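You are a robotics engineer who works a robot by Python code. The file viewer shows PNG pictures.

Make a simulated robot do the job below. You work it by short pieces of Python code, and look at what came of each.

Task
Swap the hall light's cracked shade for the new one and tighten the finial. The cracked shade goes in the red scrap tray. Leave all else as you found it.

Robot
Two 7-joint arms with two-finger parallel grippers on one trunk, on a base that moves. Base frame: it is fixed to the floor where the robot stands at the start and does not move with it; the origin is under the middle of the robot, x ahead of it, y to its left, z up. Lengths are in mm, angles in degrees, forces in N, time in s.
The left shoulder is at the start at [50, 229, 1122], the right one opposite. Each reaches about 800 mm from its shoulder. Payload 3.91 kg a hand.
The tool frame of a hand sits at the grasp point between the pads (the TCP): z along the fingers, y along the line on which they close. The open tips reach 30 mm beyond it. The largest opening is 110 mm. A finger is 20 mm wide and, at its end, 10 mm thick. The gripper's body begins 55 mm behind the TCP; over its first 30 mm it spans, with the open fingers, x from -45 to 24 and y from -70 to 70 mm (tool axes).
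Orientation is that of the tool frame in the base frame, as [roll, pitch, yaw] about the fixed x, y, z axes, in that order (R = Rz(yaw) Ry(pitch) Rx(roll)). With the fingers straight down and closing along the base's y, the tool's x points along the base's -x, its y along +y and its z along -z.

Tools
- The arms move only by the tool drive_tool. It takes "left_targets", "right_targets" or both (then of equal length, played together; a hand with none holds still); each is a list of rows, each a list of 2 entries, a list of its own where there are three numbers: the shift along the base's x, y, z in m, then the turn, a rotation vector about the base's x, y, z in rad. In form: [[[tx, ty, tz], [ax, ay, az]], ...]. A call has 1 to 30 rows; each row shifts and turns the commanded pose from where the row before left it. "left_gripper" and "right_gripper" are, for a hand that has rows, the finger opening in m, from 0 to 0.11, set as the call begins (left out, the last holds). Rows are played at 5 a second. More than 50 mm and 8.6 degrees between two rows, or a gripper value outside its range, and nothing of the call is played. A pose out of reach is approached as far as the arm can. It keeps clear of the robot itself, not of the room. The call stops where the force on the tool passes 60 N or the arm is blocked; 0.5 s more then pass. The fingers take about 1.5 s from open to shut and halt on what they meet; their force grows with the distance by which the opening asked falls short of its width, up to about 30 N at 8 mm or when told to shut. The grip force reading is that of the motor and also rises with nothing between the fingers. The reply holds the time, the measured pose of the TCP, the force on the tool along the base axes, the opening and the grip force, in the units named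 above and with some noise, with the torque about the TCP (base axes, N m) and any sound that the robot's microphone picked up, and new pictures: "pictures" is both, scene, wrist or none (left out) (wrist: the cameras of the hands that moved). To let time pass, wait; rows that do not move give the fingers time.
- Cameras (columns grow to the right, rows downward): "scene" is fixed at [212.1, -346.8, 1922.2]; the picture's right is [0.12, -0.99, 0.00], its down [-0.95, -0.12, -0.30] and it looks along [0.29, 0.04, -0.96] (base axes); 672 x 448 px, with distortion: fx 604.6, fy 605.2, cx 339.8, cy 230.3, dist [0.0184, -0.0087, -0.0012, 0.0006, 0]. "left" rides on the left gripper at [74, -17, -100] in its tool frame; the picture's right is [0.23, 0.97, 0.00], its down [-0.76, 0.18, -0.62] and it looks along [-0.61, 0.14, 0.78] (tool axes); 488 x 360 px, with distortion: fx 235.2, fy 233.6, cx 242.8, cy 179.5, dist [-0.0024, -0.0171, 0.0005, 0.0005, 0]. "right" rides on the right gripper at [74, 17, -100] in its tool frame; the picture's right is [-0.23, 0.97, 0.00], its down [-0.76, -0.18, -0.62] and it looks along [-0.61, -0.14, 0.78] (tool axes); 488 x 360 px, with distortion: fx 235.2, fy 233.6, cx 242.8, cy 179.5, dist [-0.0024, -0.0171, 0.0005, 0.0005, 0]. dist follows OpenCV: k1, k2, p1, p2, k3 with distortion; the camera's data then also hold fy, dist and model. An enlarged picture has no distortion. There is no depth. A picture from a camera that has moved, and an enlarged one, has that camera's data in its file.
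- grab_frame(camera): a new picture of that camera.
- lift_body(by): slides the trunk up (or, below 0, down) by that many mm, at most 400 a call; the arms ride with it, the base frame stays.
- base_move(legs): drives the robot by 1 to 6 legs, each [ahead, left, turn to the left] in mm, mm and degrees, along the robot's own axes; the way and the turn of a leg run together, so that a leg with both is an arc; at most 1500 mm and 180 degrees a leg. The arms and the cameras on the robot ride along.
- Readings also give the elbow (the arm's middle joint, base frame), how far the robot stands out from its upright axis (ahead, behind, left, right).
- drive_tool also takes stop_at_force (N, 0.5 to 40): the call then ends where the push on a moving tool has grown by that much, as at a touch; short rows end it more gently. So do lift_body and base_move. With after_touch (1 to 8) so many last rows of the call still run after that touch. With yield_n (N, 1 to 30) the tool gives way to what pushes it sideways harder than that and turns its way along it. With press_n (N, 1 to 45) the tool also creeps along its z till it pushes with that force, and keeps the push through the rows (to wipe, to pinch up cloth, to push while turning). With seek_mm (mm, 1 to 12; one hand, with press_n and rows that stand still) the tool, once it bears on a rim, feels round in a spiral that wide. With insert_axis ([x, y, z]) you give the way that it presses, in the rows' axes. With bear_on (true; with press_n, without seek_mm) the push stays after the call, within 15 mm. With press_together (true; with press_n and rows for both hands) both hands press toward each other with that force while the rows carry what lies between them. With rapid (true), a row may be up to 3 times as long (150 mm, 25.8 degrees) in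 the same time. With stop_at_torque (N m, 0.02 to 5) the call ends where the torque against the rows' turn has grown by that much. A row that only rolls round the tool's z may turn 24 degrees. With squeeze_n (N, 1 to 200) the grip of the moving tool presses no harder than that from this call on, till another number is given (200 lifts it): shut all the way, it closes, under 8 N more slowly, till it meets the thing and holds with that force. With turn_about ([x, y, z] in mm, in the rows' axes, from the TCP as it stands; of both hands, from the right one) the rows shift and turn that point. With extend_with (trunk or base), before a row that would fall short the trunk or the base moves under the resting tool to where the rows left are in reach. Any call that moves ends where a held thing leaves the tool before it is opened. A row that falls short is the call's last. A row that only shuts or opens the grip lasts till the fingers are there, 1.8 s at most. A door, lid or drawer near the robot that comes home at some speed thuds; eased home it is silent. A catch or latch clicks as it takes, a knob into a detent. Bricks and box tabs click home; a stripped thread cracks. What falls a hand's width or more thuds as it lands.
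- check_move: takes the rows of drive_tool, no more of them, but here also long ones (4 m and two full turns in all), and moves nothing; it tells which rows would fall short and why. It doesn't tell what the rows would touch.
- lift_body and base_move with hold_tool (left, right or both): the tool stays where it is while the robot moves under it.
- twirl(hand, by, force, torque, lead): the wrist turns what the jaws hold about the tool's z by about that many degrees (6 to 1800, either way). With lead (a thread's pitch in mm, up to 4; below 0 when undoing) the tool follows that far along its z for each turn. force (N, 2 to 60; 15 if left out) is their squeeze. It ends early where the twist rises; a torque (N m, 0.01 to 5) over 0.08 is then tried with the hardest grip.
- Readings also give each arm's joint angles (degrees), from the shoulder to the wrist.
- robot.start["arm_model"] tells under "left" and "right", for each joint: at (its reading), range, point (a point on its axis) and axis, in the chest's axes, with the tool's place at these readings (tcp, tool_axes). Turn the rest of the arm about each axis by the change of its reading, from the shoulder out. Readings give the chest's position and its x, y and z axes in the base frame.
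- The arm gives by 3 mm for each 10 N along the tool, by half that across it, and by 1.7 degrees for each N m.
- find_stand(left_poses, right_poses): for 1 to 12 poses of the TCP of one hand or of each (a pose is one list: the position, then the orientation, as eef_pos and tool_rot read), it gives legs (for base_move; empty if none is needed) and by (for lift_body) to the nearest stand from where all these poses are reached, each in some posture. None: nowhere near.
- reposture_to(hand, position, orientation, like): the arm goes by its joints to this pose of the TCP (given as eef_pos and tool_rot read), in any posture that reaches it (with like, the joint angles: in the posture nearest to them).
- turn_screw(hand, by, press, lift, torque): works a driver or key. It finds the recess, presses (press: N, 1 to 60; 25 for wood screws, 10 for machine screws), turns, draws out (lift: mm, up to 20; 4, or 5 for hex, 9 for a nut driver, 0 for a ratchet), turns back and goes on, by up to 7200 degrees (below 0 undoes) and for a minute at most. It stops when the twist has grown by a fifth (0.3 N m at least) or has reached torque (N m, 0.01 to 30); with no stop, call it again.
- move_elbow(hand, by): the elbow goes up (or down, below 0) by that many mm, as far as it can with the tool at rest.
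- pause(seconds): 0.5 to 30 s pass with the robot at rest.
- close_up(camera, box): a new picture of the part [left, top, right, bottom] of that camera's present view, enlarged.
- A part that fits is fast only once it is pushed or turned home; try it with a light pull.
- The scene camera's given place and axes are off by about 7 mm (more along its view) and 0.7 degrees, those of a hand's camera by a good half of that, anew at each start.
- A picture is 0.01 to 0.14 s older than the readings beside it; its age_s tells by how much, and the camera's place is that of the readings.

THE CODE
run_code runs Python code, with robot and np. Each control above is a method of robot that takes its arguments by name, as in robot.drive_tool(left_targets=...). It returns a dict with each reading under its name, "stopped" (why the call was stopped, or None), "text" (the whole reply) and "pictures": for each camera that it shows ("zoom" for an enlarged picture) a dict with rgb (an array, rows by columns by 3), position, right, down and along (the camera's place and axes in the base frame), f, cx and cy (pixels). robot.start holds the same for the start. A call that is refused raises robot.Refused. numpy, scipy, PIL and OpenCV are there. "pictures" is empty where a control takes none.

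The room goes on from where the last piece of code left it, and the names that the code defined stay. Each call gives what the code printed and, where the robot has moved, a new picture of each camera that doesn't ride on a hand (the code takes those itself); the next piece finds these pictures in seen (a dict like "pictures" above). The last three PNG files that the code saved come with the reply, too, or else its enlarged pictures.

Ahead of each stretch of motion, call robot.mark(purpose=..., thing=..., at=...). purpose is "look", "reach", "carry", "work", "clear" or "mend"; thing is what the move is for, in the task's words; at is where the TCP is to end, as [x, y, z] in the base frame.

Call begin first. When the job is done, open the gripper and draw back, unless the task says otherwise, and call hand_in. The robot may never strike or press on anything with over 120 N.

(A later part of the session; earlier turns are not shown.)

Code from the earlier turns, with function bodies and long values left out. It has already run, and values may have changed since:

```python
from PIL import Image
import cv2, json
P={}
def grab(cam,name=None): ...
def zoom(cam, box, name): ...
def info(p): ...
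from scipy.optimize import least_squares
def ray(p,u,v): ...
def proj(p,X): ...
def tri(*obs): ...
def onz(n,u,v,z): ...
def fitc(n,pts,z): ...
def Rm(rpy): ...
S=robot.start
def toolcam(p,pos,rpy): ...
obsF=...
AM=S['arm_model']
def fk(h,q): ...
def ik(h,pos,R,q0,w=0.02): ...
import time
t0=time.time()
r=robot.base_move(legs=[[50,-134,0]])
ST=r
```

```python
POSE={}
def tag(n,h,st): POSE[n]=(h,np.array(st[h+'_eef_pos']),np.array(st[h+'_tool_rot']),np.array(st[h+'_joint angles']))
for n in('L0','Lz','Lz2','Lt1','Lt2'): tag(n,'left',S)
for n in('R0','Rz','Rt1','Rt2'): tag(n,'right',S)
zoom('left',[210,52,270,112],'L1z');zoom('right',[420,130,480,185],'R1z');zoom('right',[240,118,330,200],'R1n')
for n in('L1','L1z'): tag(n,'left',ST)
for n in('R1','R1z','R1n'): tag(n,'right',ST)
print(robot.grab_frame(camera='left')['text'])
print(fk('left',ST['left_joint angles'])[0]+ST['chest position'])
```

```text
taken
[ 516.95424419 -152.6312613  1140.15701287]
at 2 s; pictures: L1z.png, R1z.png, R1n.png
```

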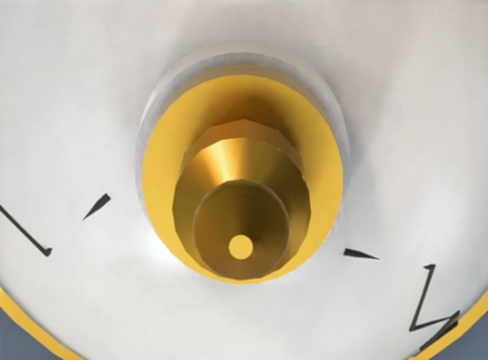

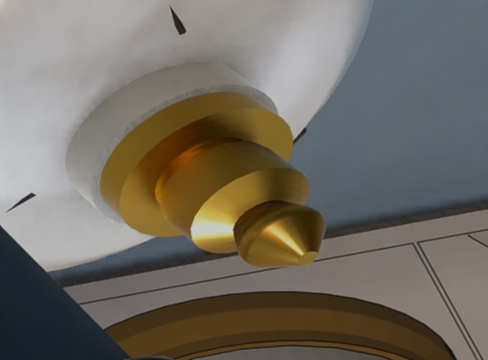

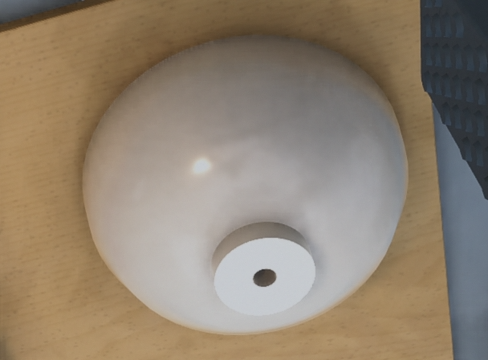

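```python
OBS={'tip':[('fin',303,165),('Lz2',152,274),('L1z',241,246),('R1z',308,257)],
'hole':[('new',339.5,184.5),('Rz',231,273),('R1n',264.5,277.5),('L1',19,38)],
'Aw':[('fin',321,414),('Lz',199,179),('R1z',183,33)],
'Bw':[('fin',491,210),('L1z',108,197),('R1z',33,195)],
'Bs':[('fin',521,184),('L1z',82,220),('R1z',6,212)],
'Bz':[('fin',567,145),('L1z',47,254),('Lz2',45,184)],
'Cw':[('fin',227,179),('L1z',345,252),('Lz2',444,258)],
'Cz':[('fin',126,175),('L1z',433,266)],
'bc':[('new',133,427),('R0',256,138),('R1',324,98)]}
NOM={'left':dict(position=np.array([74,-17.3,-99.5]),right=np.array([0.228,0.9737,0]),down=np.array([-0.7615,0.1783,-0.623]),along=np.array([-0.6066,0.142,0.782])),
'right':dict(position=np.array([74,17.3,-99.5]),right=np.array([-0.228,0.9737,0]),down=np.array([-0.7615,-0.1783,-0.623]),along=np.array([-0.6066,-0.142,0.782]))}
for n in ('L0','L1','R0','R1'):
    q=toolcam(P[n],POSE[n][1],POSE[n][2]);print(n,[q[k].round(4) for k in('position','right','down','along')])
FOBS=[(h,n,u,v,sx,sy,110.) for h in obsF for n,u,v,sx,sy in obsF[h]]
def axes(p): return np.c_[p['right'],p['down'],p['along']]
def corr(p,e):
    A=axes(p);q=dict(p);q['position']=p['position']+A@e[:3]
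    B=A@cv2.Rodrigues(np.radians(e[3:6]))[0];q['right'],q['down'],q['along']=B.T;return q
def camof(n): return POSE[n][0] if n in POSE else 'scene'
def BA():
    global E,PT,FG,EP
    names=list(OBS);X0=[tri(*OBS[k])[0] for k in names]
    keys=sorted({tuple(P[n]['position']) for k in names for n,_,_ in OBS[k] if n in POSE})
    def un(x):
        E={c:x[6*i:6*i+6] for i,c in enumerate(('scene','left','right'))}
        FG=x[18:21];PT={k:x[21+3*i:24+3*i] for i,k in enumerate(names)};o=21+3*len(names)
        EP={k:x[o+6*i:o+6*i+6] for i,k in enumerate(keys)};return E,FG,PT,EP
    def res(x):
        E,FG,PT,EP=un(x);out=[]
        out+=list(E['scene']/[4,4,7,.45,.45,.45])
        for h in('left','right'): out+=list(E[h]/[2.5,2.5,4,.25,.25,.25])
        out+=list((FG-[9.8,30,0.3])/[.5,1.5,1])
        for k in keys: out+=list(EP[k]/[.8,.8,.8,.08,.08,.08])
        for k in names:
            for n,u,v in OBS[k]:
                q=corr(P[n],E[camof(n)]+EP.get(tuple(P[n]['position']),0));out+=list((proj(q,PT[k])[0]-[u,v])/(1.5 if 'dist' not in q else .8))
        for h,n,u,v,sx,sy,w in FOBS:
            q=dict(P[n]);q.update(NOM[h]);q=corr(q,E[h]);out+=list((proj(q,[sx*FG[0],sy*(w/2+FG[2]),FG[1]])[0]-[u,v])/2.5)
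        return np.array(out)
    r=least_squares(res,np.r_[np.zeros(18),9.8,30,0,np.ravel(X0),np.zeros(6*len(keys))])
    E,FG,PT,EP=un(r.x);print('cost',2*r.cost,len(r.fun)-len(r.x),'max',np.abs(r.fun).max())
    for k in E: print(k,E[k].round(2))
    print('FG',FG.round(2));print({k:v.round(1).tolist() for k,v in PT.items()})
BA()
def C(n): return corr(P[n],E[camof(n)]+EP.get(tuple(P[n]['position']),0))
def overlay(n,circs,out,cam=None,s=2):
    q=cam or C(n);im=cv2.resize(P[n]['rgb'],None,fx=s,fy=s,interpolation=cv2.INTER_CUBIC)
    for (x,y,z,r) in circs:
        a=np.linspace(0,2*np.pi,60);uv=proj(q,np.c_[x+r*np.cos(a),y+r*np.sin(a),z+0*a])
        for u,v in uv: cv2.circle(im,(int(round((u+.5)*s-.5)),int(round((v+.5)*s-.5))),1,(0,255,0),-1)
    Image.fromarray(im).save(out+'.png')
x,y,z=PT['tip']
prof=[(z,2),(z-9,8.3),(z-19,12),(z-31,12),(z-35,18.4),(z-41,18.4),(z-41,20.5),(z-51,20.5)]
for n in('R1z','L1z','Lz2'): overlay(n,[(x,y,a,b) for a,b in prof],'o'+n)
```

```text
L0 [array([ 73.9, -17.3, -98.4]), array([0.2289, 0.9734, 0.0012]), array([-0.762 ,  0.18  , -0.6221]), array([-0.6057,  0.1414,  0.783 ])]
L1 [array([ 73.8716, -16.329 , -98.7   ]), array([ 0.2284,  0.9736, -0.0002]), array([-0.7612,  0.1785, -0.6234]), array([-0.607 ,  0.1425,  0.7819])]
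R0 [array([  73.5631,   17.9433, -100.7   ]), array([-0.2237,  0.9746,  0.0002]), array([-0.7614, -0.1745, -0.6244]), array([-0.6085, -0.1399,  0.7811])]
R1 [array([  71.3037,   19.6269, -101.    ]), array([-0.2245,  0.9745,  0.001 ]), array([-0.7623, -0.1749, -0.6232]), array([-0.607 , -0.1407,  0.7821])]
cost 1163.629962951762 45 max 19.92243142773039
scene [ -1.64  -6.85 -11.7   -0.02   0.26   0.85]
left [-1.28  0.22  6.89 -0.47  0.33 -0.1 ]
right [ 6.4   2.28  3.34  0.06 -0.13  0.09]
FG [ 9.86 30.23  1.13]
{'tip': [528.4, -154.4, 992.5], 'hole': [533.2, -400.0, 943.0], 'Aw': [498.5, -154.3, 937.3], 'Bw': [540.6, -180.5, 938.6], 'Bs': [546.8, -185.0, 936.6], 'Bz': [549.3, -193.4, 945.1], 'Cw': [543.2, -129.3, 935.5], 'Cz': [537.5, -112.9, 945.4], 'bc': [424.1, -315.8, 868.1]}
at 2 s; pictures: oR1z.png, oL1z.png, oLz2.png
```

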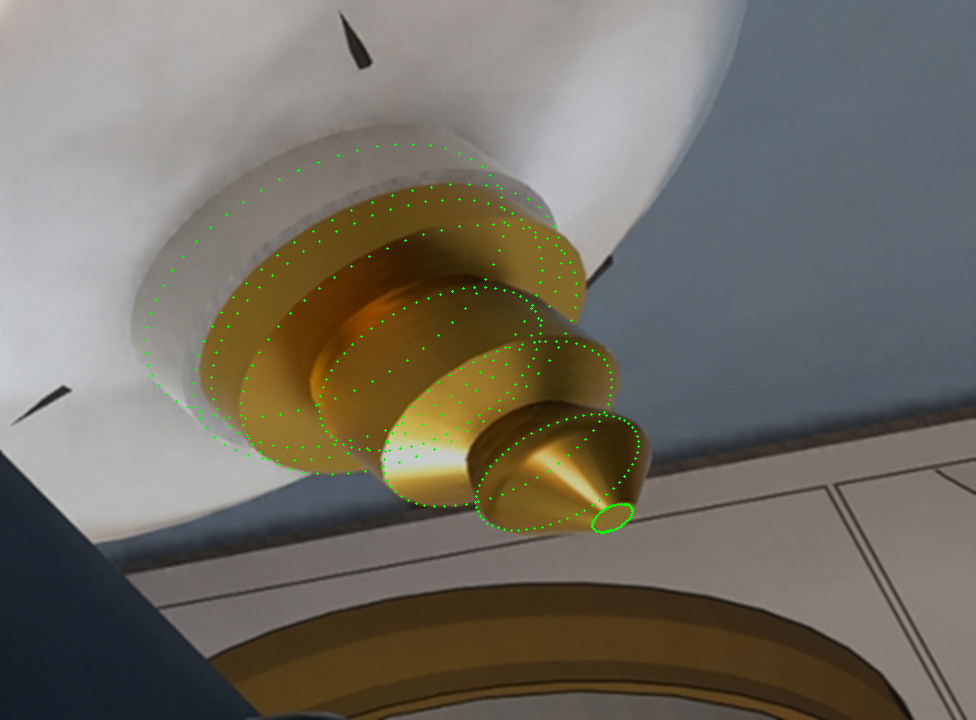

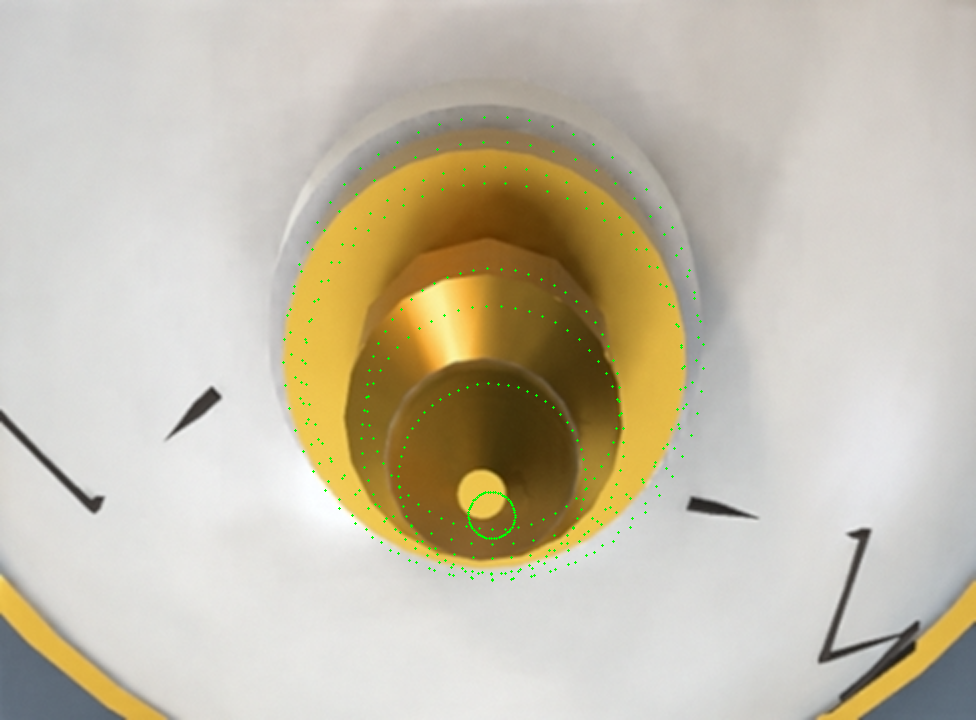

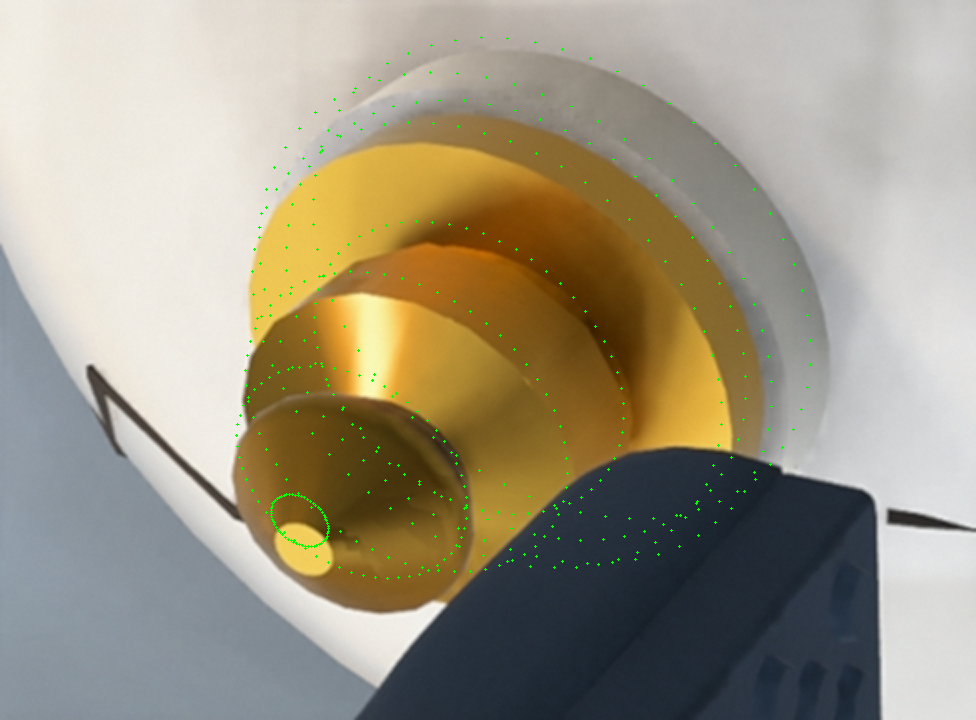

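```python
for k in OBS: print(k,[(n,(proj(C(n),PT[k])[0]-[u,v]).round(1).tolist()) for n,u,v in OBS[k]])
OBS['Bz']=OBS['Bz'][:2]
BA()
for k in OBS: print(k,[(n,(proj(C(n),PT[k])[0]-[u,v]).round(1).tolist()) for n,u,v in OBS[k]])
x,y,z=PT['tip']
prof=[(z,2),(z-9,8.7),(z-19,12.5),(z-32,12.5),(z-35,18.4),(z-42,18.4),(z-42,20.5),(z-54,20.5)]
for n in('R1z','L1z','Lz2'): overlay(n,[(x,y,a,b) for a,b in prof],'o'+n)
```

```text
tip [('fin', [-1.8, -4.8]), ('Lz2', [-2.5, -14.2]), ('L1z', [4.5, 11.3]), ('R1z', [-2.3, 1.6])]
hole [('new', [1.6, -3.7]), ('Rz', [-0.5, 0.8]), ('R1n', [1.3, -1.9]), ('L1', [0.3, -1.7])]
Aw [('fin', [0.0, -2.4]), ('Lz', [0.7, -5.3]), ('R1z', [-0.0, -0.1])]
Bw [('fin', [2.2, -1.0]), ('L1z', [1.5, -0.6]), ('R1z', [1.0, -0.5])]
Bs [('fin', [2.1, -0.9]), ('L1z', [2.1, -1.2]), ('R1z', [0.6, 0.6])]
Bz [('fin', [-2.2, 15.3]), ('L1z', [-9.6, -19.3]), ('Lz2', [4.0, 29.9])]
Cw [('fin', [-0.9, -5.5]), ('L1z', [1.1, 8.0]), ('Lz2', [-1.0, -12.1])]
Cz [('fin', [-0.7, 1.2]), ('L1z', [-0.9, 1.1])]
bc [('new', [1.7, -1.2]), ('R0', [-0.1, -0.5]), ('R1', [1.3, -1.1])]
cost 23.80387055417712 43 max 2.346347798463065
scene [ -0.33  -1.41 -10.45   0.42   0.18  -0.19]
left [-0.67  1.43  7.2  -0.01  0.1   0.08]
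right [ 5.87  1.79  3.2  -0.17  0.07  0.01]
FG [ 9.85 30.09  1.05]
{'tip': [525.5, -154.9, 996.2], 'hole': [535.6, -399.2, 943.0], 'Aw': [496.3, -155.4, 941.5], 'Bw': [539.9, -179.9, 940.7], 'Bs': [546.2, -184.3, 938.7], 'Bz': [556.5, -190.8, 934.0], 'Cw': [539.6, -130.2, 940.7], 'Cz': [539.1, -110.8, 937.8], 'bc': [427.0, -316.4, 866.9]}
tip [('fin', [-0.7, -0.1]), ('Lz2', [-0.1, -0.6]), ('L1z', [-0.2, 0.2]), ('R1z', [-0.4, 0.5])]
hole [('new', [0.9, -0.0]), ('Rz', [-0.1, 0.6]), ('R1n', [0.7, -1.0]), ('L1', [0.0, 0.1])]
Aw [('fin', [0.0, 0.7]), ('Lz', [0.2, 1.0]), ('R1z', [0.0, 0.4])]
Bw [('fin', [0.1, -0.5]), ('L1z', [-0.2, -0.1]), ('R1z', [0.3, -0.6])]
Bs [('fin', [0.2, 0.1]), ('L1z', [0.4, -0.2]), ('R1z', [-0.1, 0.4])]
Bz [('fin', [-0.0, 0.1]), ('L1z', [-0.0, 0.1])]
Cw [('fin', [-0.2, 0.2]), ('L1z', [-0.3, -0.3]), ('Lz2', [0.1, 0.4])]
Cz [('fin', [0.3, -0.3]), ('L1z', [0.3, -0.3])]
bc [('new', [-0.2, -0.4]), ('R0', [-0.7, -0.2]), ('R1', [0.2, -0.1])]
at 2 s; pictures: oR1z.png, oL1z.png, oLz2.png
```

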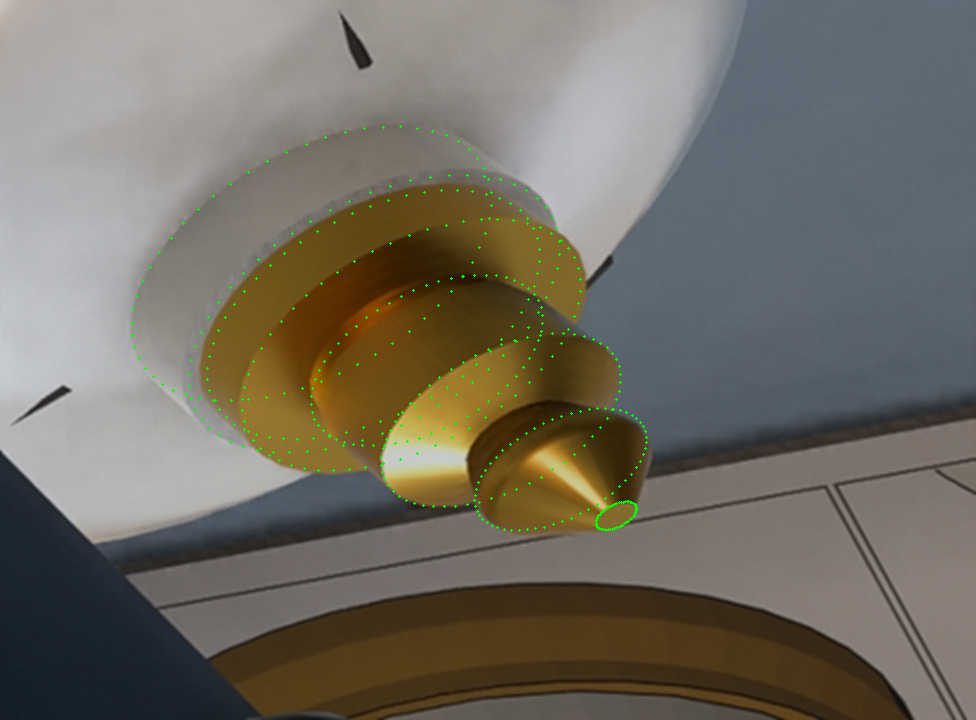

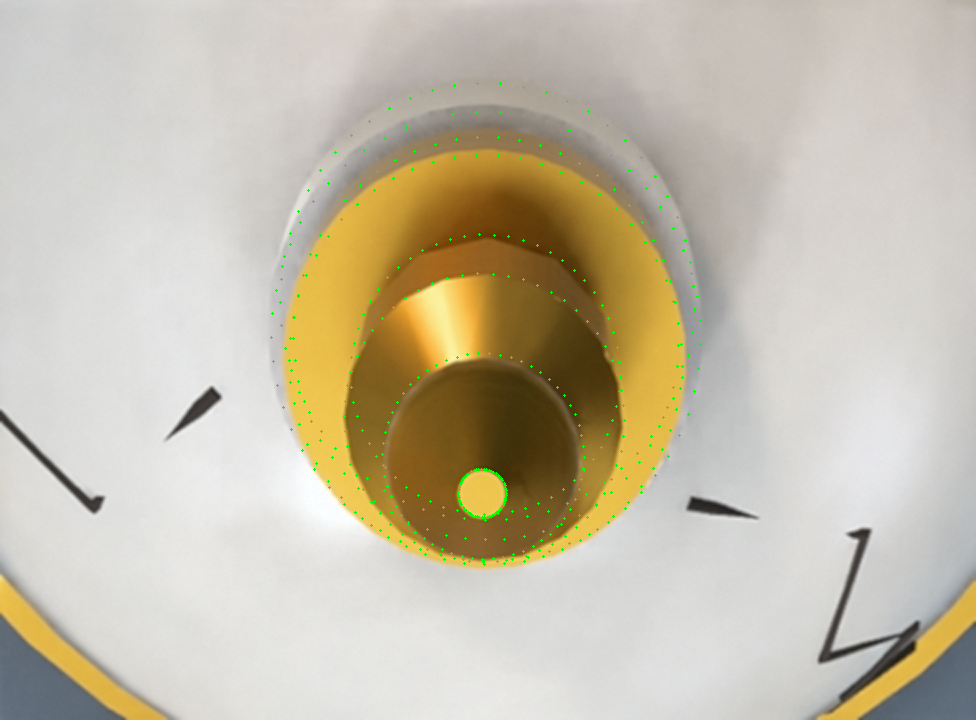

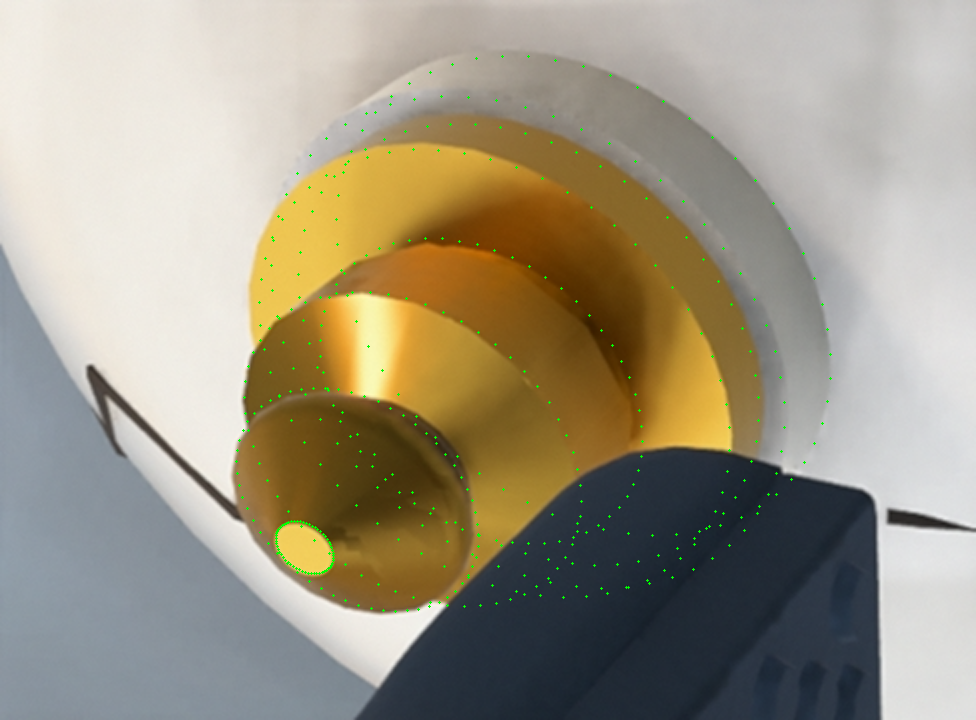

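```python
LOG=[]
def st(r,h):
    global ST
    ST=r;LOG.append(r)
    print('t',r['clock'],h,'pos',r[h+'_eef_pos'],'rot',r[h+'_tool_rot'],'F',r[h+'_contact_force'],'M',r[h+'_moment'],'w',r[h+'_grip_width'],'gf',r[h+'_finger_force'],'q',r[h+'_joint angles'],'stop',r['stopped'])
    known=('clock','left_','right_','trunk','robot x','stands','chest')
    for l in r['text'].split('\n'):
        if not l.startswith(known) or 'mean' in l: print('   >',l)
def rows(d,rv=(0,0,0),n=None,step=40):
    d=np.array(d,float);rv=np.array(rv,float)
    if n is None: n=int(max(2,np.ceil(1.5*np.linalg.norm(d)/step),np.ceil(1.5*np.linalg.norm(rv)/8)))
    t=np.linspace(0,1,n+1);s=np.diff(3*t**2-2*t**3)
    return [[(d*k/1000).tolist(),(np.radians(rv)*k).tolist()] for k in s]
Z=[[[0,0,0],[0,0,0]]]
def drive(h,rw,g=None,**kw):
    a={h+'_targets':rw}
    if g is not None: a[h+'_gripper']=g/1000
    r=robot.drive_tool(**a,**kw);st(r,h);return r
def hz(h,box,n):
    p=zoom(h,box,n);tag(n,h,ST);return p
def hg(h,n):
    p=grab(h,n);tag(n,h,ST);return p
robot.mark(purpose='reach',thing='finial',at=[525,-155,1033])
drive('left',rows([7.3,-0.8,-106])+Z*2,g=40)
hg('left','L2');hz('left',[185,95,305,185],'L2z')
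overlay('L2z',[(x,y,a,b) for a,b in prof],'o')
```

```text
t 3.4 left pos [526.6, -154.3, 1031.9] rot [179.9, 0.0, -180.0] F [0.3, 0.2, 0.0] M [0.01, 0.05, -0.02] w 40.6 gf 0.1 q [105.0, 7.2, -92.4, 75.6, -75.5, 93.3, -111.4] stop None
   > left_mean force: [0.6, 0.32, -0.78]
   > right_mean force: [0.2, 0.11, -0.07]
   > left joints allow a turn about the tool's z of: [60.0, -310.0]
at 3 s; pictures: scene, L2.png, L2z.png, o.png
```

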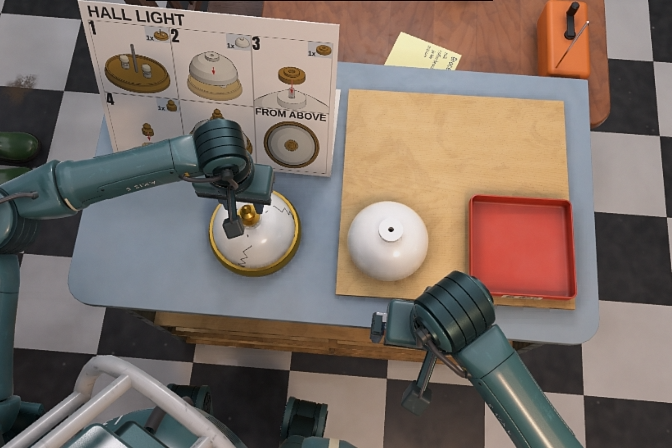

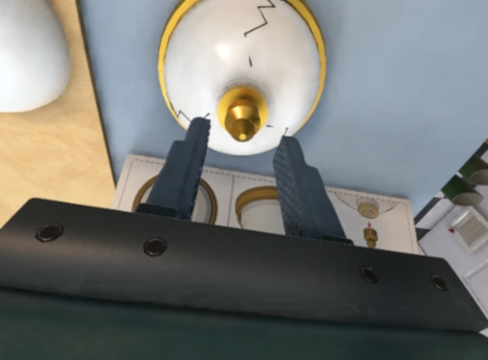

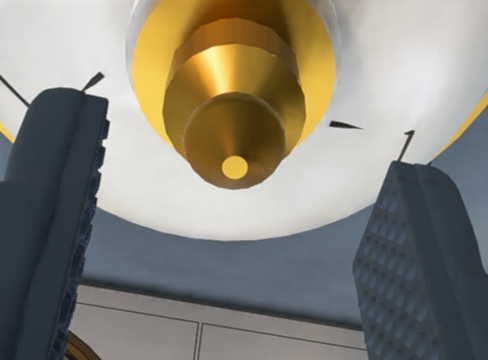

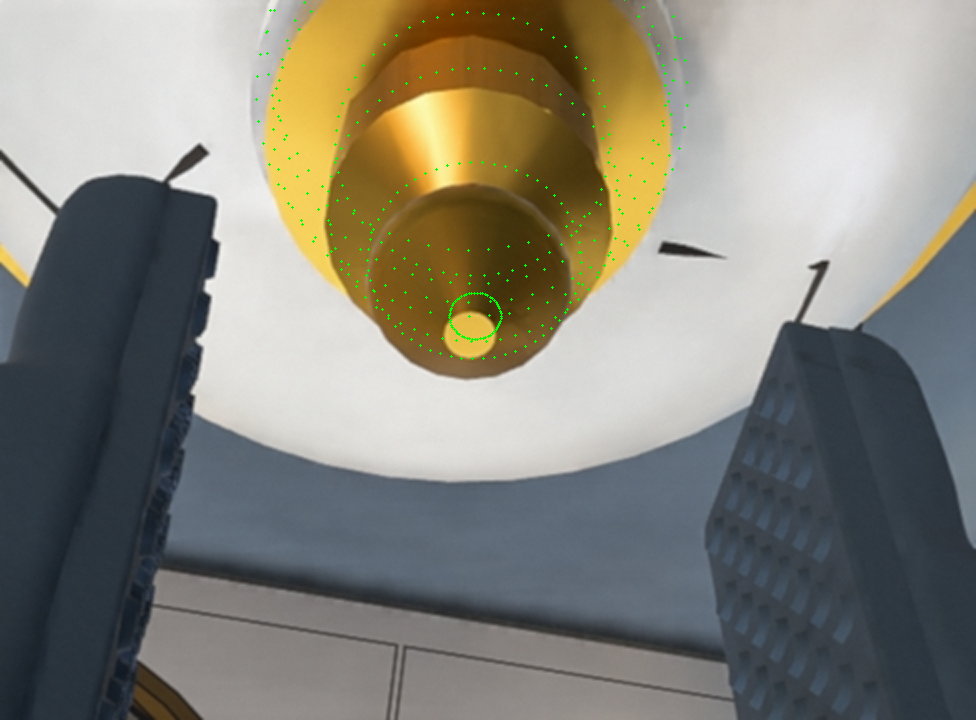

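```python
OBS['tip'].append(('L2z',235,167));OBS['Cw'].append(('L2z',330,124));OBS['Cz'].append(('L2z',413,131));OBS['Bw'].append(('L2z',102,74))
FOBS+= [('left','L2z',107,98,1,-1,40.4),('left','L2z',391,160,1,1,40.4),('left','L2z',352,266,-1,1,40.4)]
BA()
def TC(n):
    h=POSE[n][0];q=dict(P[n]);q.update(NOM[h]);return corr(q,E[h])
for h,n,u,v,sx,sy,w in FOBS: print(n,(proj(TC(n),[sx*FG[0],sy*(w/2+FG[2]),FG[1]])[0]-[u,v]).round(1))
def tz(n,u,v,z):
    o,d=ray(TC(n),u,v);return (o+d*(z-o[2])/d[2]).round(2)
print([tz('L2z',235,167,z) for z in (34,36,38)])
for n in ('L0','L1','L2','R0','R1'):
    q=toolcam(P[n],POSE[n][1],POSE[n][2]);print(n,[q[k].round(4) for k in('position','right','down','along')], EP[tuple(P[n]['position'])].round(2))
q=C('L2z');t=TC('L2z');print('tip in tool',axes(t)@(axes(q).T@(PT['tip']-q['position']))+t['position'])
print('tool axes',axes(q)@axes(t).T)
zoom('scene',[215,165,295,245],'s2')
```

```text
cost 26.739829040924924 57 max 2.362091927918625
scene [ -0.61  -1.37 -10.72   0.45   0.21  -0.19]
left [-0.6   1.25  6.99 -0.1   0.08  0.06]
right [ 5.91  1.68  3.02 -0.23  0.06  0.02]
FG [ 9.85 30.08  1.11]
{'tip': [526.1, -155.0, 996.4], 'hole': [536.2, -399.3, 943.0], 'Aw': [497.0, -155.5, 941.6], 'Bw': [540.5, -179.8, 940.7], 'Bs': [546.9, -184.3, 938.8], 'Bz': [557.2, -190.8, 934.0], 'Cw': [540.3, -130.2, 940.8], 'Cz': [541.2, -109.8, 933.4], 'bc': [427.7, -316.5, 866.6]}
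Lt1 [-0.  -0.2]
Lt1 [-0.2  0.1]
Lt2 [-0.1 -0.1]
Lt2 [-1.3  0.7]
Rt1 [-0.2  0.1]
Rt1 [0.8 1.7]
Rt2 [-0.1  1. ]
Rt2 [ 0.3 -3. ]
L2z [0.9 0.4]
L2z [ 1.  -0.4]
L2z [-0.2  0.4]
[array([ 1.29, -0.71, 34.  ]), array([ 0.24, -0.46, 36.  ]), array([-0.8 , -0.22, 38.  ])]
L0 [array([ 73.9, -17.3, -98.4]), array([0.2289, 0.9734, 0.0012]), array([-0.762 ,  0.18  , -0.6221]), array([-0.6057,  0.1414,  0.783 ])] [ 0.07  0.28  0.23 -0.03  0.01 -0.  ]
L1 [array([ 73.8716, -16.329 , -98.7   ]), array([ 0.2284,  0.9736, -0.0002]), array([-0.7612,  0.1785, -0.6234]), array([-0.607 ,  0.1425,  0.7819])] [-0.03 -0.17 -0.01  0.02  0.01  0.  ]
L2 [array([ 73.3   , -17.7261, -99.6311]), array([ 0.2277,  0.9738, -0.0017]), array([-0.761 ,  0.1769, -0.6241]), array([-0.6074,  0.1433,  0.7814])] [ 0.16 -0.73 -0.26  0.02  0.01 -0.  ]
R0 [array([  73.5631,   17.9433, -100.7   ]), array([-0.2237,  0.9746,  0.0002]), array([-0.7614, -0.1745, -0.6244]), array([-0.6085, -0.1399,  0.7811])] [-0.34  0.34 -0.06 -0.03 -0.03 -0.01]
R1 [array([  71.3037,   19.6269, -101.    ]), array([-0.2245,  0.9745,  0.001 ]), array([-0.7623, -0.1749, -0.6232]), array([-0.607 , -0.1407,  0.7821])] [ 0.35  0.21  0.23 -0.    0.01  0.04]
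tip in tool [ 0.57781599 -0.54219159 35.46095257]
tool axes [[-0.99986626  0.00009348  0.00049616]
 [ 0.00024611  1.00008173  0.00360331]
 [-0.00050294  0.00369603 -0.99982176]]
at 3 s; pictures: s2.png
```

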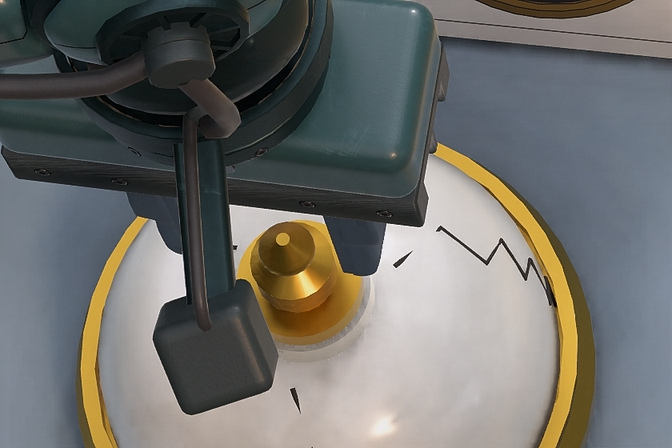

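```python
robot.mark(purpose='reach',thing='finial',at=[526,-155,995])
drive('left',rows([-0.5,-0.6,-37],n=4))
drive('left',Z*3,g=0)
hz('left',[170,85,320,200],'L3z');zoom('scene',[195,170,315,290],'s3')
```

```text
t 4.5 left pos [524.3, -155.3, 996.8] rot [179.8, -0.1, -180.0] F [0.3, -0.7, 0.2] M [0.02, 0.02, -0.01] w 40.6 gf 0.1 q [101.8, 7.6, -94.2, 77.7, -78.0, 90.1, -110.2] stop None
   > left joints allow a turn about the tool's z of: [60.0, -310.0]
t 5.7 left pos [524.3, -156.0, 997.0] rot [179.7, -0.1, -179.9] F [0.3, 3.0, 0.4] M [0.05, 0.01, -0.01] w 23.5 gf 30.3 q [101.8, 7.6, -94.3, 77.8, -78.0, 90.2, -110.2] stop None
   > left_mean force: [-0.29, 1.68, 0.08]
   > right_mean force: [-0.21, -0.07, 0.06]
   > left joints allow a turn about the tool's z of: [60.0, -310.0]
at 6 s; pictures: scene, L3z.png, s3.png
```

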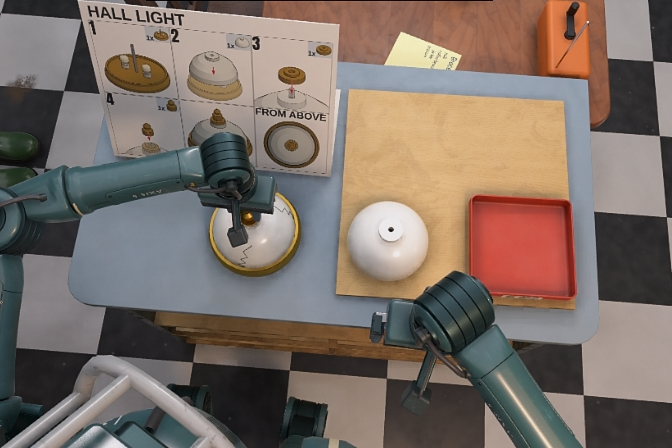

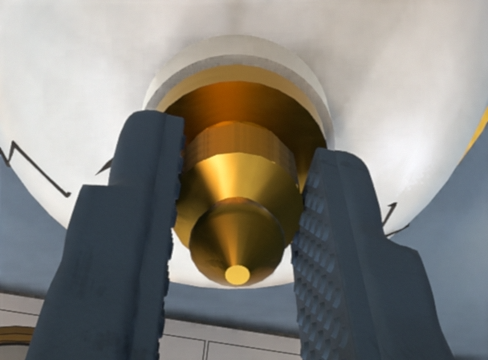

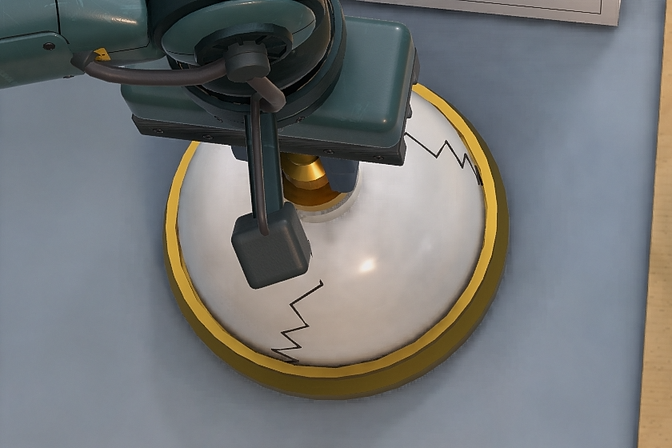

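```python
print([tz('L3z',237.5,274.5,z) for z in (-3,-1.5,0,1.5)])
def fin_over(n,x,y,z,out,extra=True):
    pr=[(0,2),(9,8.6),(19,12.3),(32,12.3)]+([(35,18.6),(42,18.6),(42,20.6),(54,20.6)] if extra else [])
    overlay(n,[(x,y,z+a,b) for a,b in pr],out,cam=TC(n))
fin_over('L3z',*tz('L3z',237.5,274.5,-0.5),'o')
```

```text
[array([ 1.35, -0.68, -3.  ]), array([ 0.25, -0.42, -1.5 ]), array([-0.85, -0.16,  0.  ]), array([-1.95,  0.1 ,  1.5 ])]
at 6 s; pictures: o.png
```

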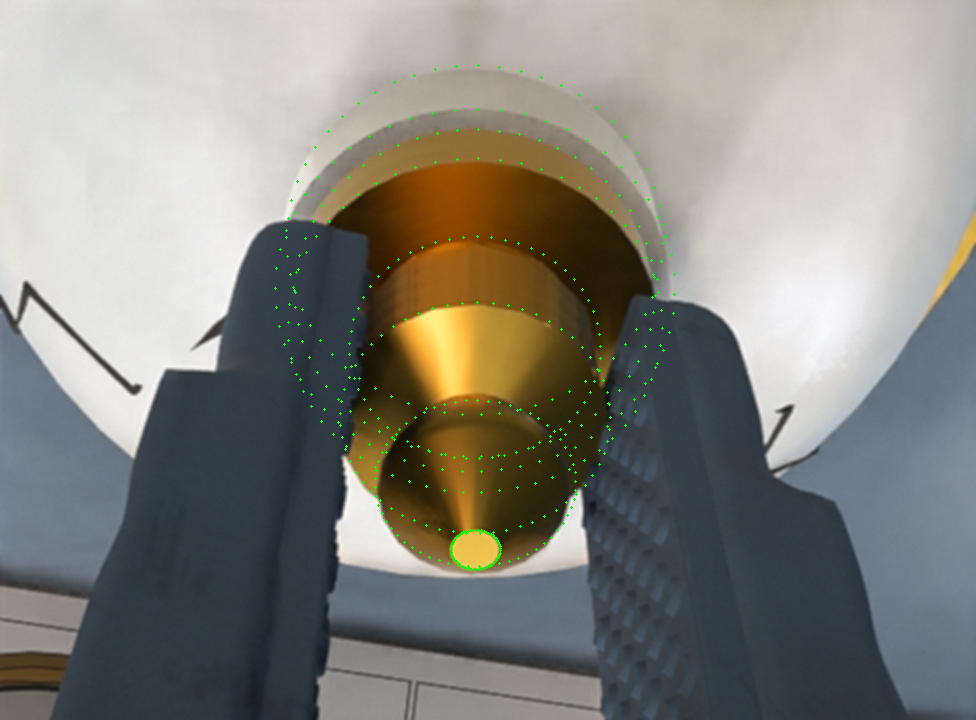

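```python
robot.mark(purpose='work',thing='finial',at=[526,-155,1003])
drive('left',rows([0.3,0,0.1],[0,0,30],n=6),stop_at_torque=0.8)
hz('left',[170,85,320,200],'L4z');zoom('scene',[195,170,315,290],'s4')
```

```text
t 7.3 left pos [524.9, -155.3, 995.4] rot [-179.5, 0.0, -150.2] F [0.9, -2.8, 2.1] M [-0.07, -0.03, -0.09] w 23.4 gf 30.2 q [102.7, 7.9, -95.4, 78.4, -77.1, 88.7, -80.3] stop None
   > left joints allow a turn about the tool's z of: [90.0, -280.0]
at 7 s; pictures: scene, L4z.png, s4.png
```

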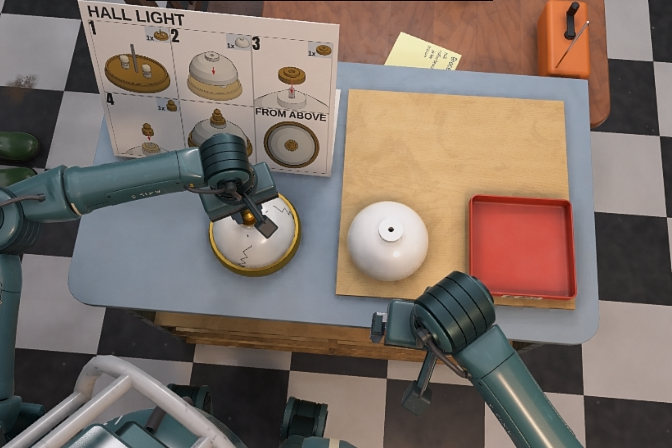

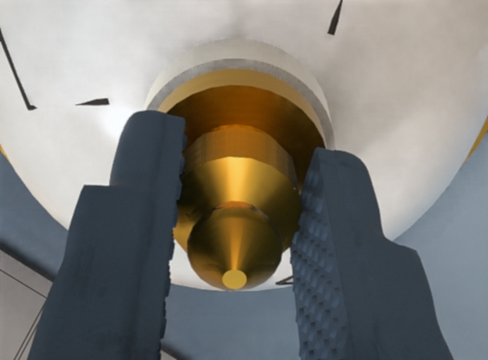

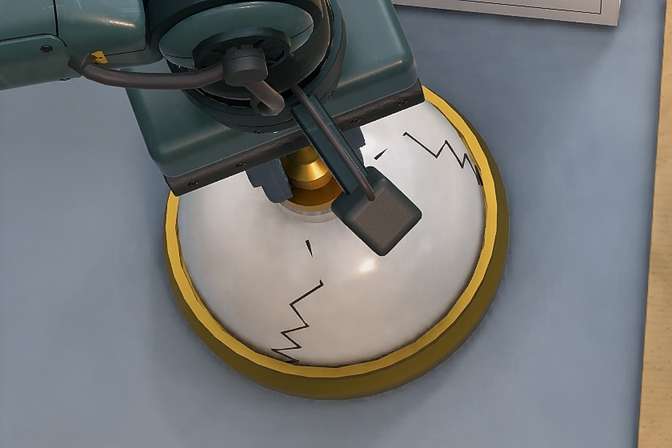

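```python
r=robot.twirl(hand='left',by=-720,force=20,torque=0.4,lead=-1.25);st(r,'left')
hz('left',[170,85,320,200],'L5z');zoom('scene',[195,170,315,290],'s5');hz('right',[420,130,480,185],'R5z')
```

```text
t 24.3 left pos [527.3, -156.3, 997.1] rot [-179.6, -0.1, -47.2] F [-0.8, 0.6, -0.3] M [0.0, 0.0, 0.0] w 36.8 gf 0.0 q [104.4, 7.4, -97.7, 77.5, -75.3, 87.6, 21.6] stop it turns too hard, or the strokes slip, at about 0.29 N m
   > left_mean force: [-0.23, -0.3, 0.14]
   > right_mean force: [0.13, -0.01, 0.39]
   > fingers rolled: -260.0
   > strokes: 4
   > stopped: it turns too hard, or the strokes slip, at about 0.29 N m
at 24 s; pictures: scene, L5z.png, s5.png, R5z.png
```

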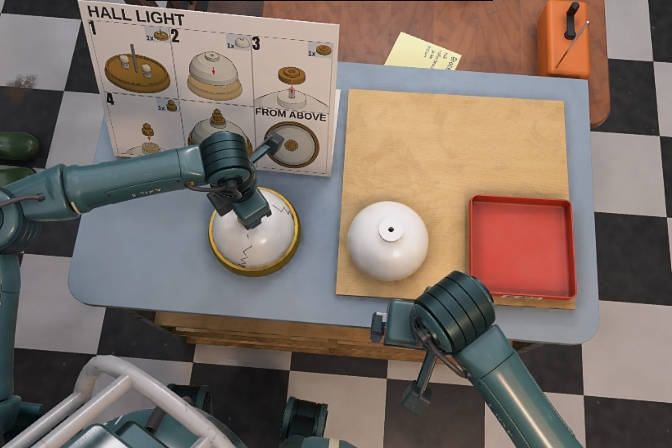

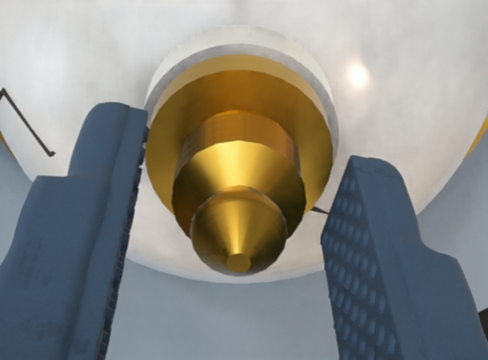

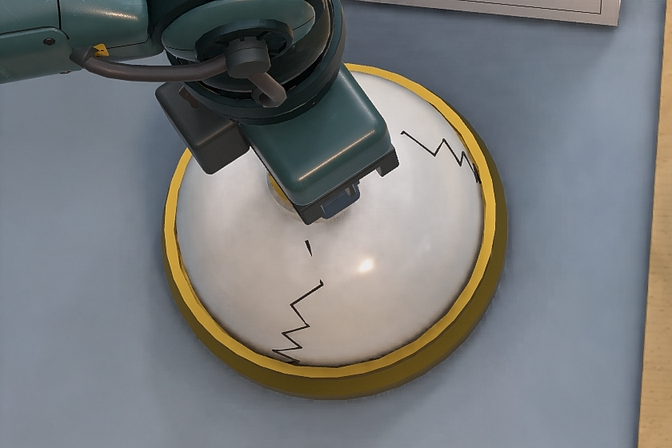

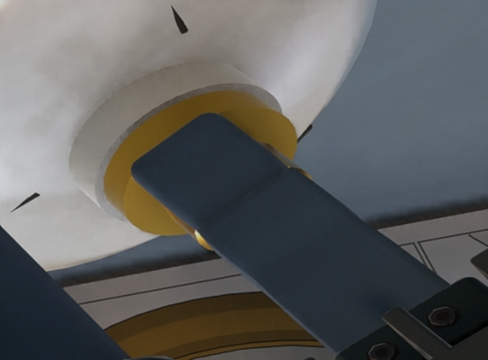

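```python
hz('left',[205,92,281,184],'L5y')
fin_over('L5z',*tz('L5z',239,263,0.5),'o')
print(tz('L5z',239,263,0.5))
im=np.hstack([cv2.resize(P[n]['rgb'][20:300,130:350],None,fx=2.2,fy=2.2,interpolation=cv2.INTER_CUBIC) for n in('L3z','L4z','L5z')]);Image.fromarray(im).save('cmp.png')
```

```text
[ 1.11 -0.37  0.5 ]
at 24 s; pictures: L5y.png, o.png, cmp.png
```

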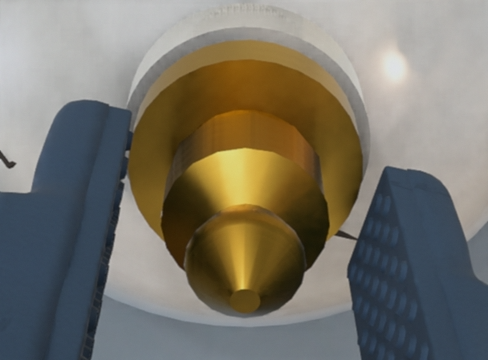

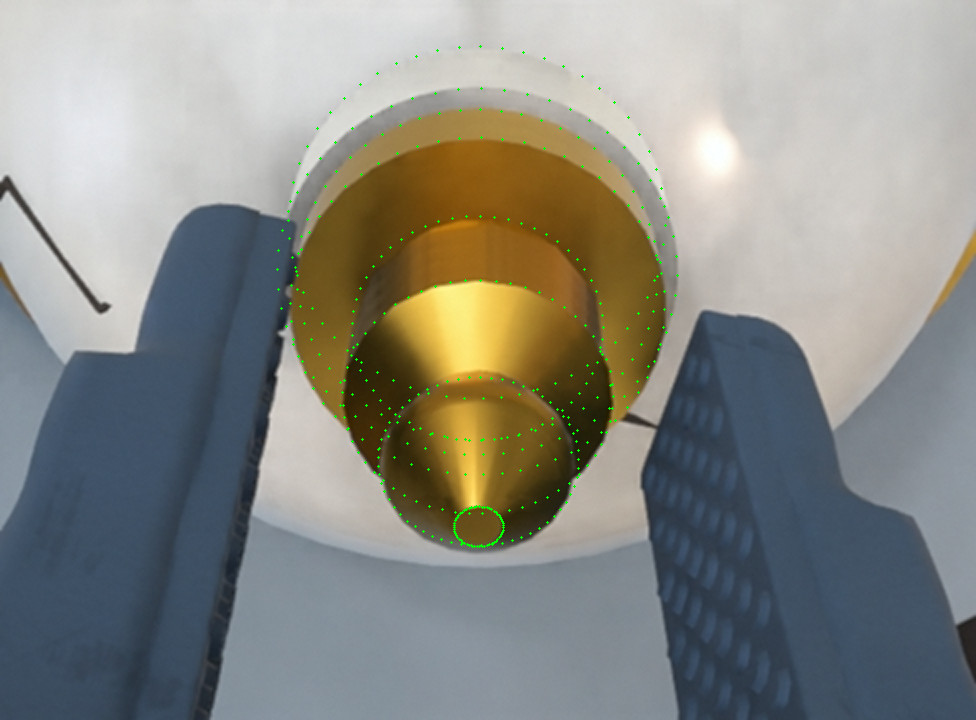

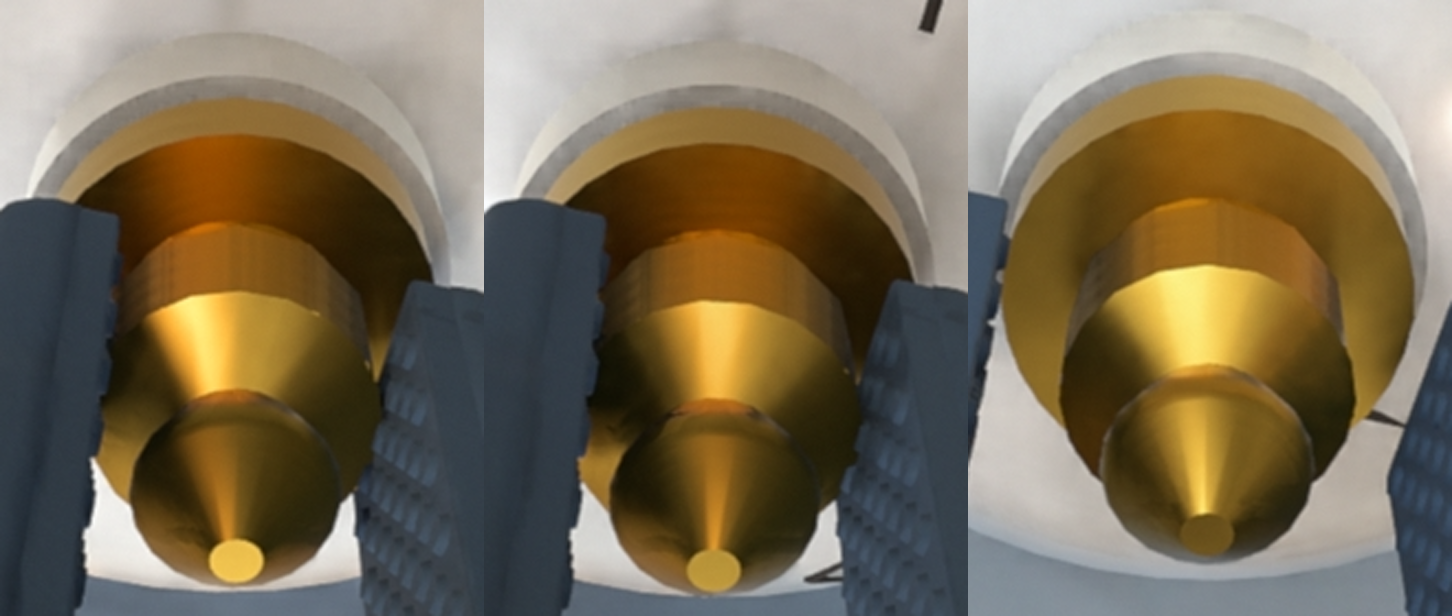

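```python
from scipy.ndimage import map_coordinates, gaussian_filter
def edgepts(n,cam,c,r,angs,w=4,Rt=np.eye(3)):
    im=gaussian_filter(P[n]['rgb'].astype(float),(0.7,0.7,0));out=[]
    for a in np.radians(angs):
        f=lambda a:proj(cam,np.array(c)+Rt@np.array([r*np.cos(a),r*np.sin(a),0]))[0]
        p=f(a);t=f(a+.01)-p;t/=np.linalg.norm(t);nn=np.array([t[1],-t[0]])
        s=np.arange(-w,w+.01,.1);pts=p+s[:,None]*nn
        if pts.min()<1 or pts[:,0].max()>im.shape[1]-2 or pts[:,1].max()>im.shape[0]-2: continue
        v=np.array([map_coordinates(im[...,k],[pts[:,1],pts[:,0]],order=3,prefilter=False) for k in range(3)])
        g=np.linalg.norm(np.gradient(v,axis=1),axis=0);i=g.argmax()
        if 1<i<len(s)-2 and g[i]>.25: out.append(pts[i])
    return np.array(out)
def cdist(cam,c,r,pts,Rt=np.eye(3)):
    a=np.linspace(0,2*np.pi,721);uv=proj(cam,np.array(c)+np.c_[r*np.cos(a),r*np.sin(a),0*a]@Rt.T)
    d=pts[:,None]-uv[None,:-1];i=np.linalg.norm(d,axis=2).argmin(1);t=uv[i+1]-uv[i];t/=np.linalg.norm(t,axis=1)[:,None]
    dd=d[np.arange(len(pts)),i];return dd[:,0]*t[:,1]-dd[:,1]*t[:,0]
init={'L2z':[0.58,-0.54,35.46],'L3z':tz('L3z',237.5,274.5,-0.5),'L4z':tz('L4z',234.5,279,-0.5),'L5z':tz('L5z',239,263,0.5),'L5y':tz('L5z',239,263,0.5)}
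circ=[(0,2,1,np.arange(0,360,15)),(19,12.2,1,np.arange(-65,40,4)),(35,18.5,0,np.arange(-55,35,4)),(42,18.6,0,np.arange(-55,35,4)),(42,20.6,0,np.arange(-55,35,4)),(31.7,12.2,1,np.arange(-55,30,4))]
ns=list(init)
ED={n:[edgepts(n,TC(n),np.array(init[n])+[0,0,dz],r_,an) for dz,r_,f,an in circ] for n in ns}
def res(x):
    out=[];dzs=np.r_[0,x[:5]];rs=x[5:11]
    for i,n in enumerate(ns):
        c=x[11+4*i:14+4*i];rise=x[14+4*i]
        for j,(dz,r_,f,an) in enumerate(circ):
            if len(ED[n][j]): out+=list(cdist(TC(n),c+[0,0,dzs[j]-f*rise],rs[j],ED[n][j]))
        if n in('L2z','L3z'): out.append(rise*100)
    out.append((x[13]-35.46)*10);out+=list((rs-[c[1] for c in circ])*2);out.append(10*(dzs[3]-dzs[4]))
    return np.array(out)
x0=np.r_[[c[0] for c in circ[1:]],[c[1] for c in circ],np.ravel([list(init[n])+[0] for n in ns])]
r=least_squares(res,x0,loss='soft_l1',f_scale=.5);print(r.x[:11].round(2),np.std(r.fun))
for i,n in enumerate(ns): print(n,r.x[11+4*i:15+4*i].round(2))
```

```text
[19.1  35.02 42.9  42.91 33.82  2.02 12.33 18.77 18.82 20.83 11.34] 0.6297850895044861
L2z [ 0.49 -0.64 35.46 -0.  ]
L3z [-1.57 -0.2   0.89  0.  ]
L4z [-2.28 -0.32  0.57 -0.02]
L5z [ 0.44 -0.24  1.26 -0.12]
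L5y [ 0.37 -0.21  1.46 -0.08]
at 24 s; pictures: none, as the robot has not moved
```

```python
fit={n:r.x[11+4*i:15+4*i] for i,n in enumerate(ns)}
def phase(n,c):
    cam=TC(n);pts=edgepts(n,cam,c,12.33,np.arange(-75,55,1),w=3)
    X=np.array([tz(n,u,v,c[2]) for u,v in pts])-c;a=np.arctan2(X[:,1],X[:,0]);rr=np.hypot(X[:,0],X[:,1]);best=[]
    for N in (12,14,16,18,20,24):
        for ph in np.arange(0,360/N,.5):
            m=1/np.cos((a-np.radians(ph))%(2*np.pi/N)-np.pi/N)
            A=np.c_[m,np.cos(a),np.sin(a)];s=np.linalg.lstsq(A,rr,rcond=None)[0];best.append((np.mean(np.abs(A@s-rr)),N,ph))
    e,N,ph=min(best);yaw=POSE[n][2][2]
    print(n,'N',N,'err',round(e,3),'tool phase',ph,'world phase',round((yaw-ph)%(360/N),1))
for n in ns: phase(n,fit[n][:3]+[0,0,19.1])
print(LOG[-1]['text'])
```

```text
L2z N 20 err 0.033 tool phase 6.5 world phase 11.5
L3z N 20 err 0.051 tool phase 7.5 world phase 10.6
L4z N 20 err 0.058 tool phase 0.0 world phase 11.8
L5z N 20 err 0.034 tool phase 4.5 world phase 2.3
L5y N 20 err 0.02 tool phase 4.5 world phase 2.3
clock: 24.3
left_eef_pos: [527.3, -156.3, 997.1]
left_tool_rot: [-179.6, -0.1, -47.2]
left_contact_force: [-0.8, 0.6, -0.3]
left_mean force: [-0.23, -0.3, 0.14]
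left_moment: [0.0, 0.0, 0.0]
left_grip_width: 36.8
left_finger_force: 0.0
left_joint angles: [104.4, 7.4, -97.7, 77.5, -75.3, 87.6, 21.6]
left_elbow: [397.6, 114.4, 1194.0]
right_eef_pos: [321.8, -446.3, 1172.9]
right_tool_rot: [-180.0, 0.0, 179.7]
right_contact_force: [0.6, -0.1, -0.2]
right_mean force: [0.13, -0.01, 0.39]
right_moment: [-0.03, 0.05, -0.02]
right_grip_width: 109.9
right_finger_force: 0.0
right_joint angles: [3.2, 116.8, 35.1, 119.7, -46.3, 105.2, -136.2]
right_elbow: [105.5, -632.5, 1271.8]
trunk travel left (down, up): [-341.0, 162.0]
robot x, y, heading: [49.4, -127.8, -0.2]
stands out: [566.0, 295.0, 311.0, 574.0]
chest position: [48.2, -131.3, 1120.1]
chest axes: [[1.0, -0.0015, 0.0], [0.0015, 1.0, 0.0], [0.0, 0.0, 1.0]]
fingers rolled: -260.0
strokes: 4
stopped: it turns too hard, or the strokes slip, at about 0.29 N m
at 24 s; pictures: none, as the robot has not moved
```

```python
zoom('scene',[283,82,301,100],'th');zoom('scene',[100,88,190,165],'p4');zoom('scene',[120,35,150,65],'p1')
```

```text
at 24 s; pictures: th.png, p4.png, p1.png
```

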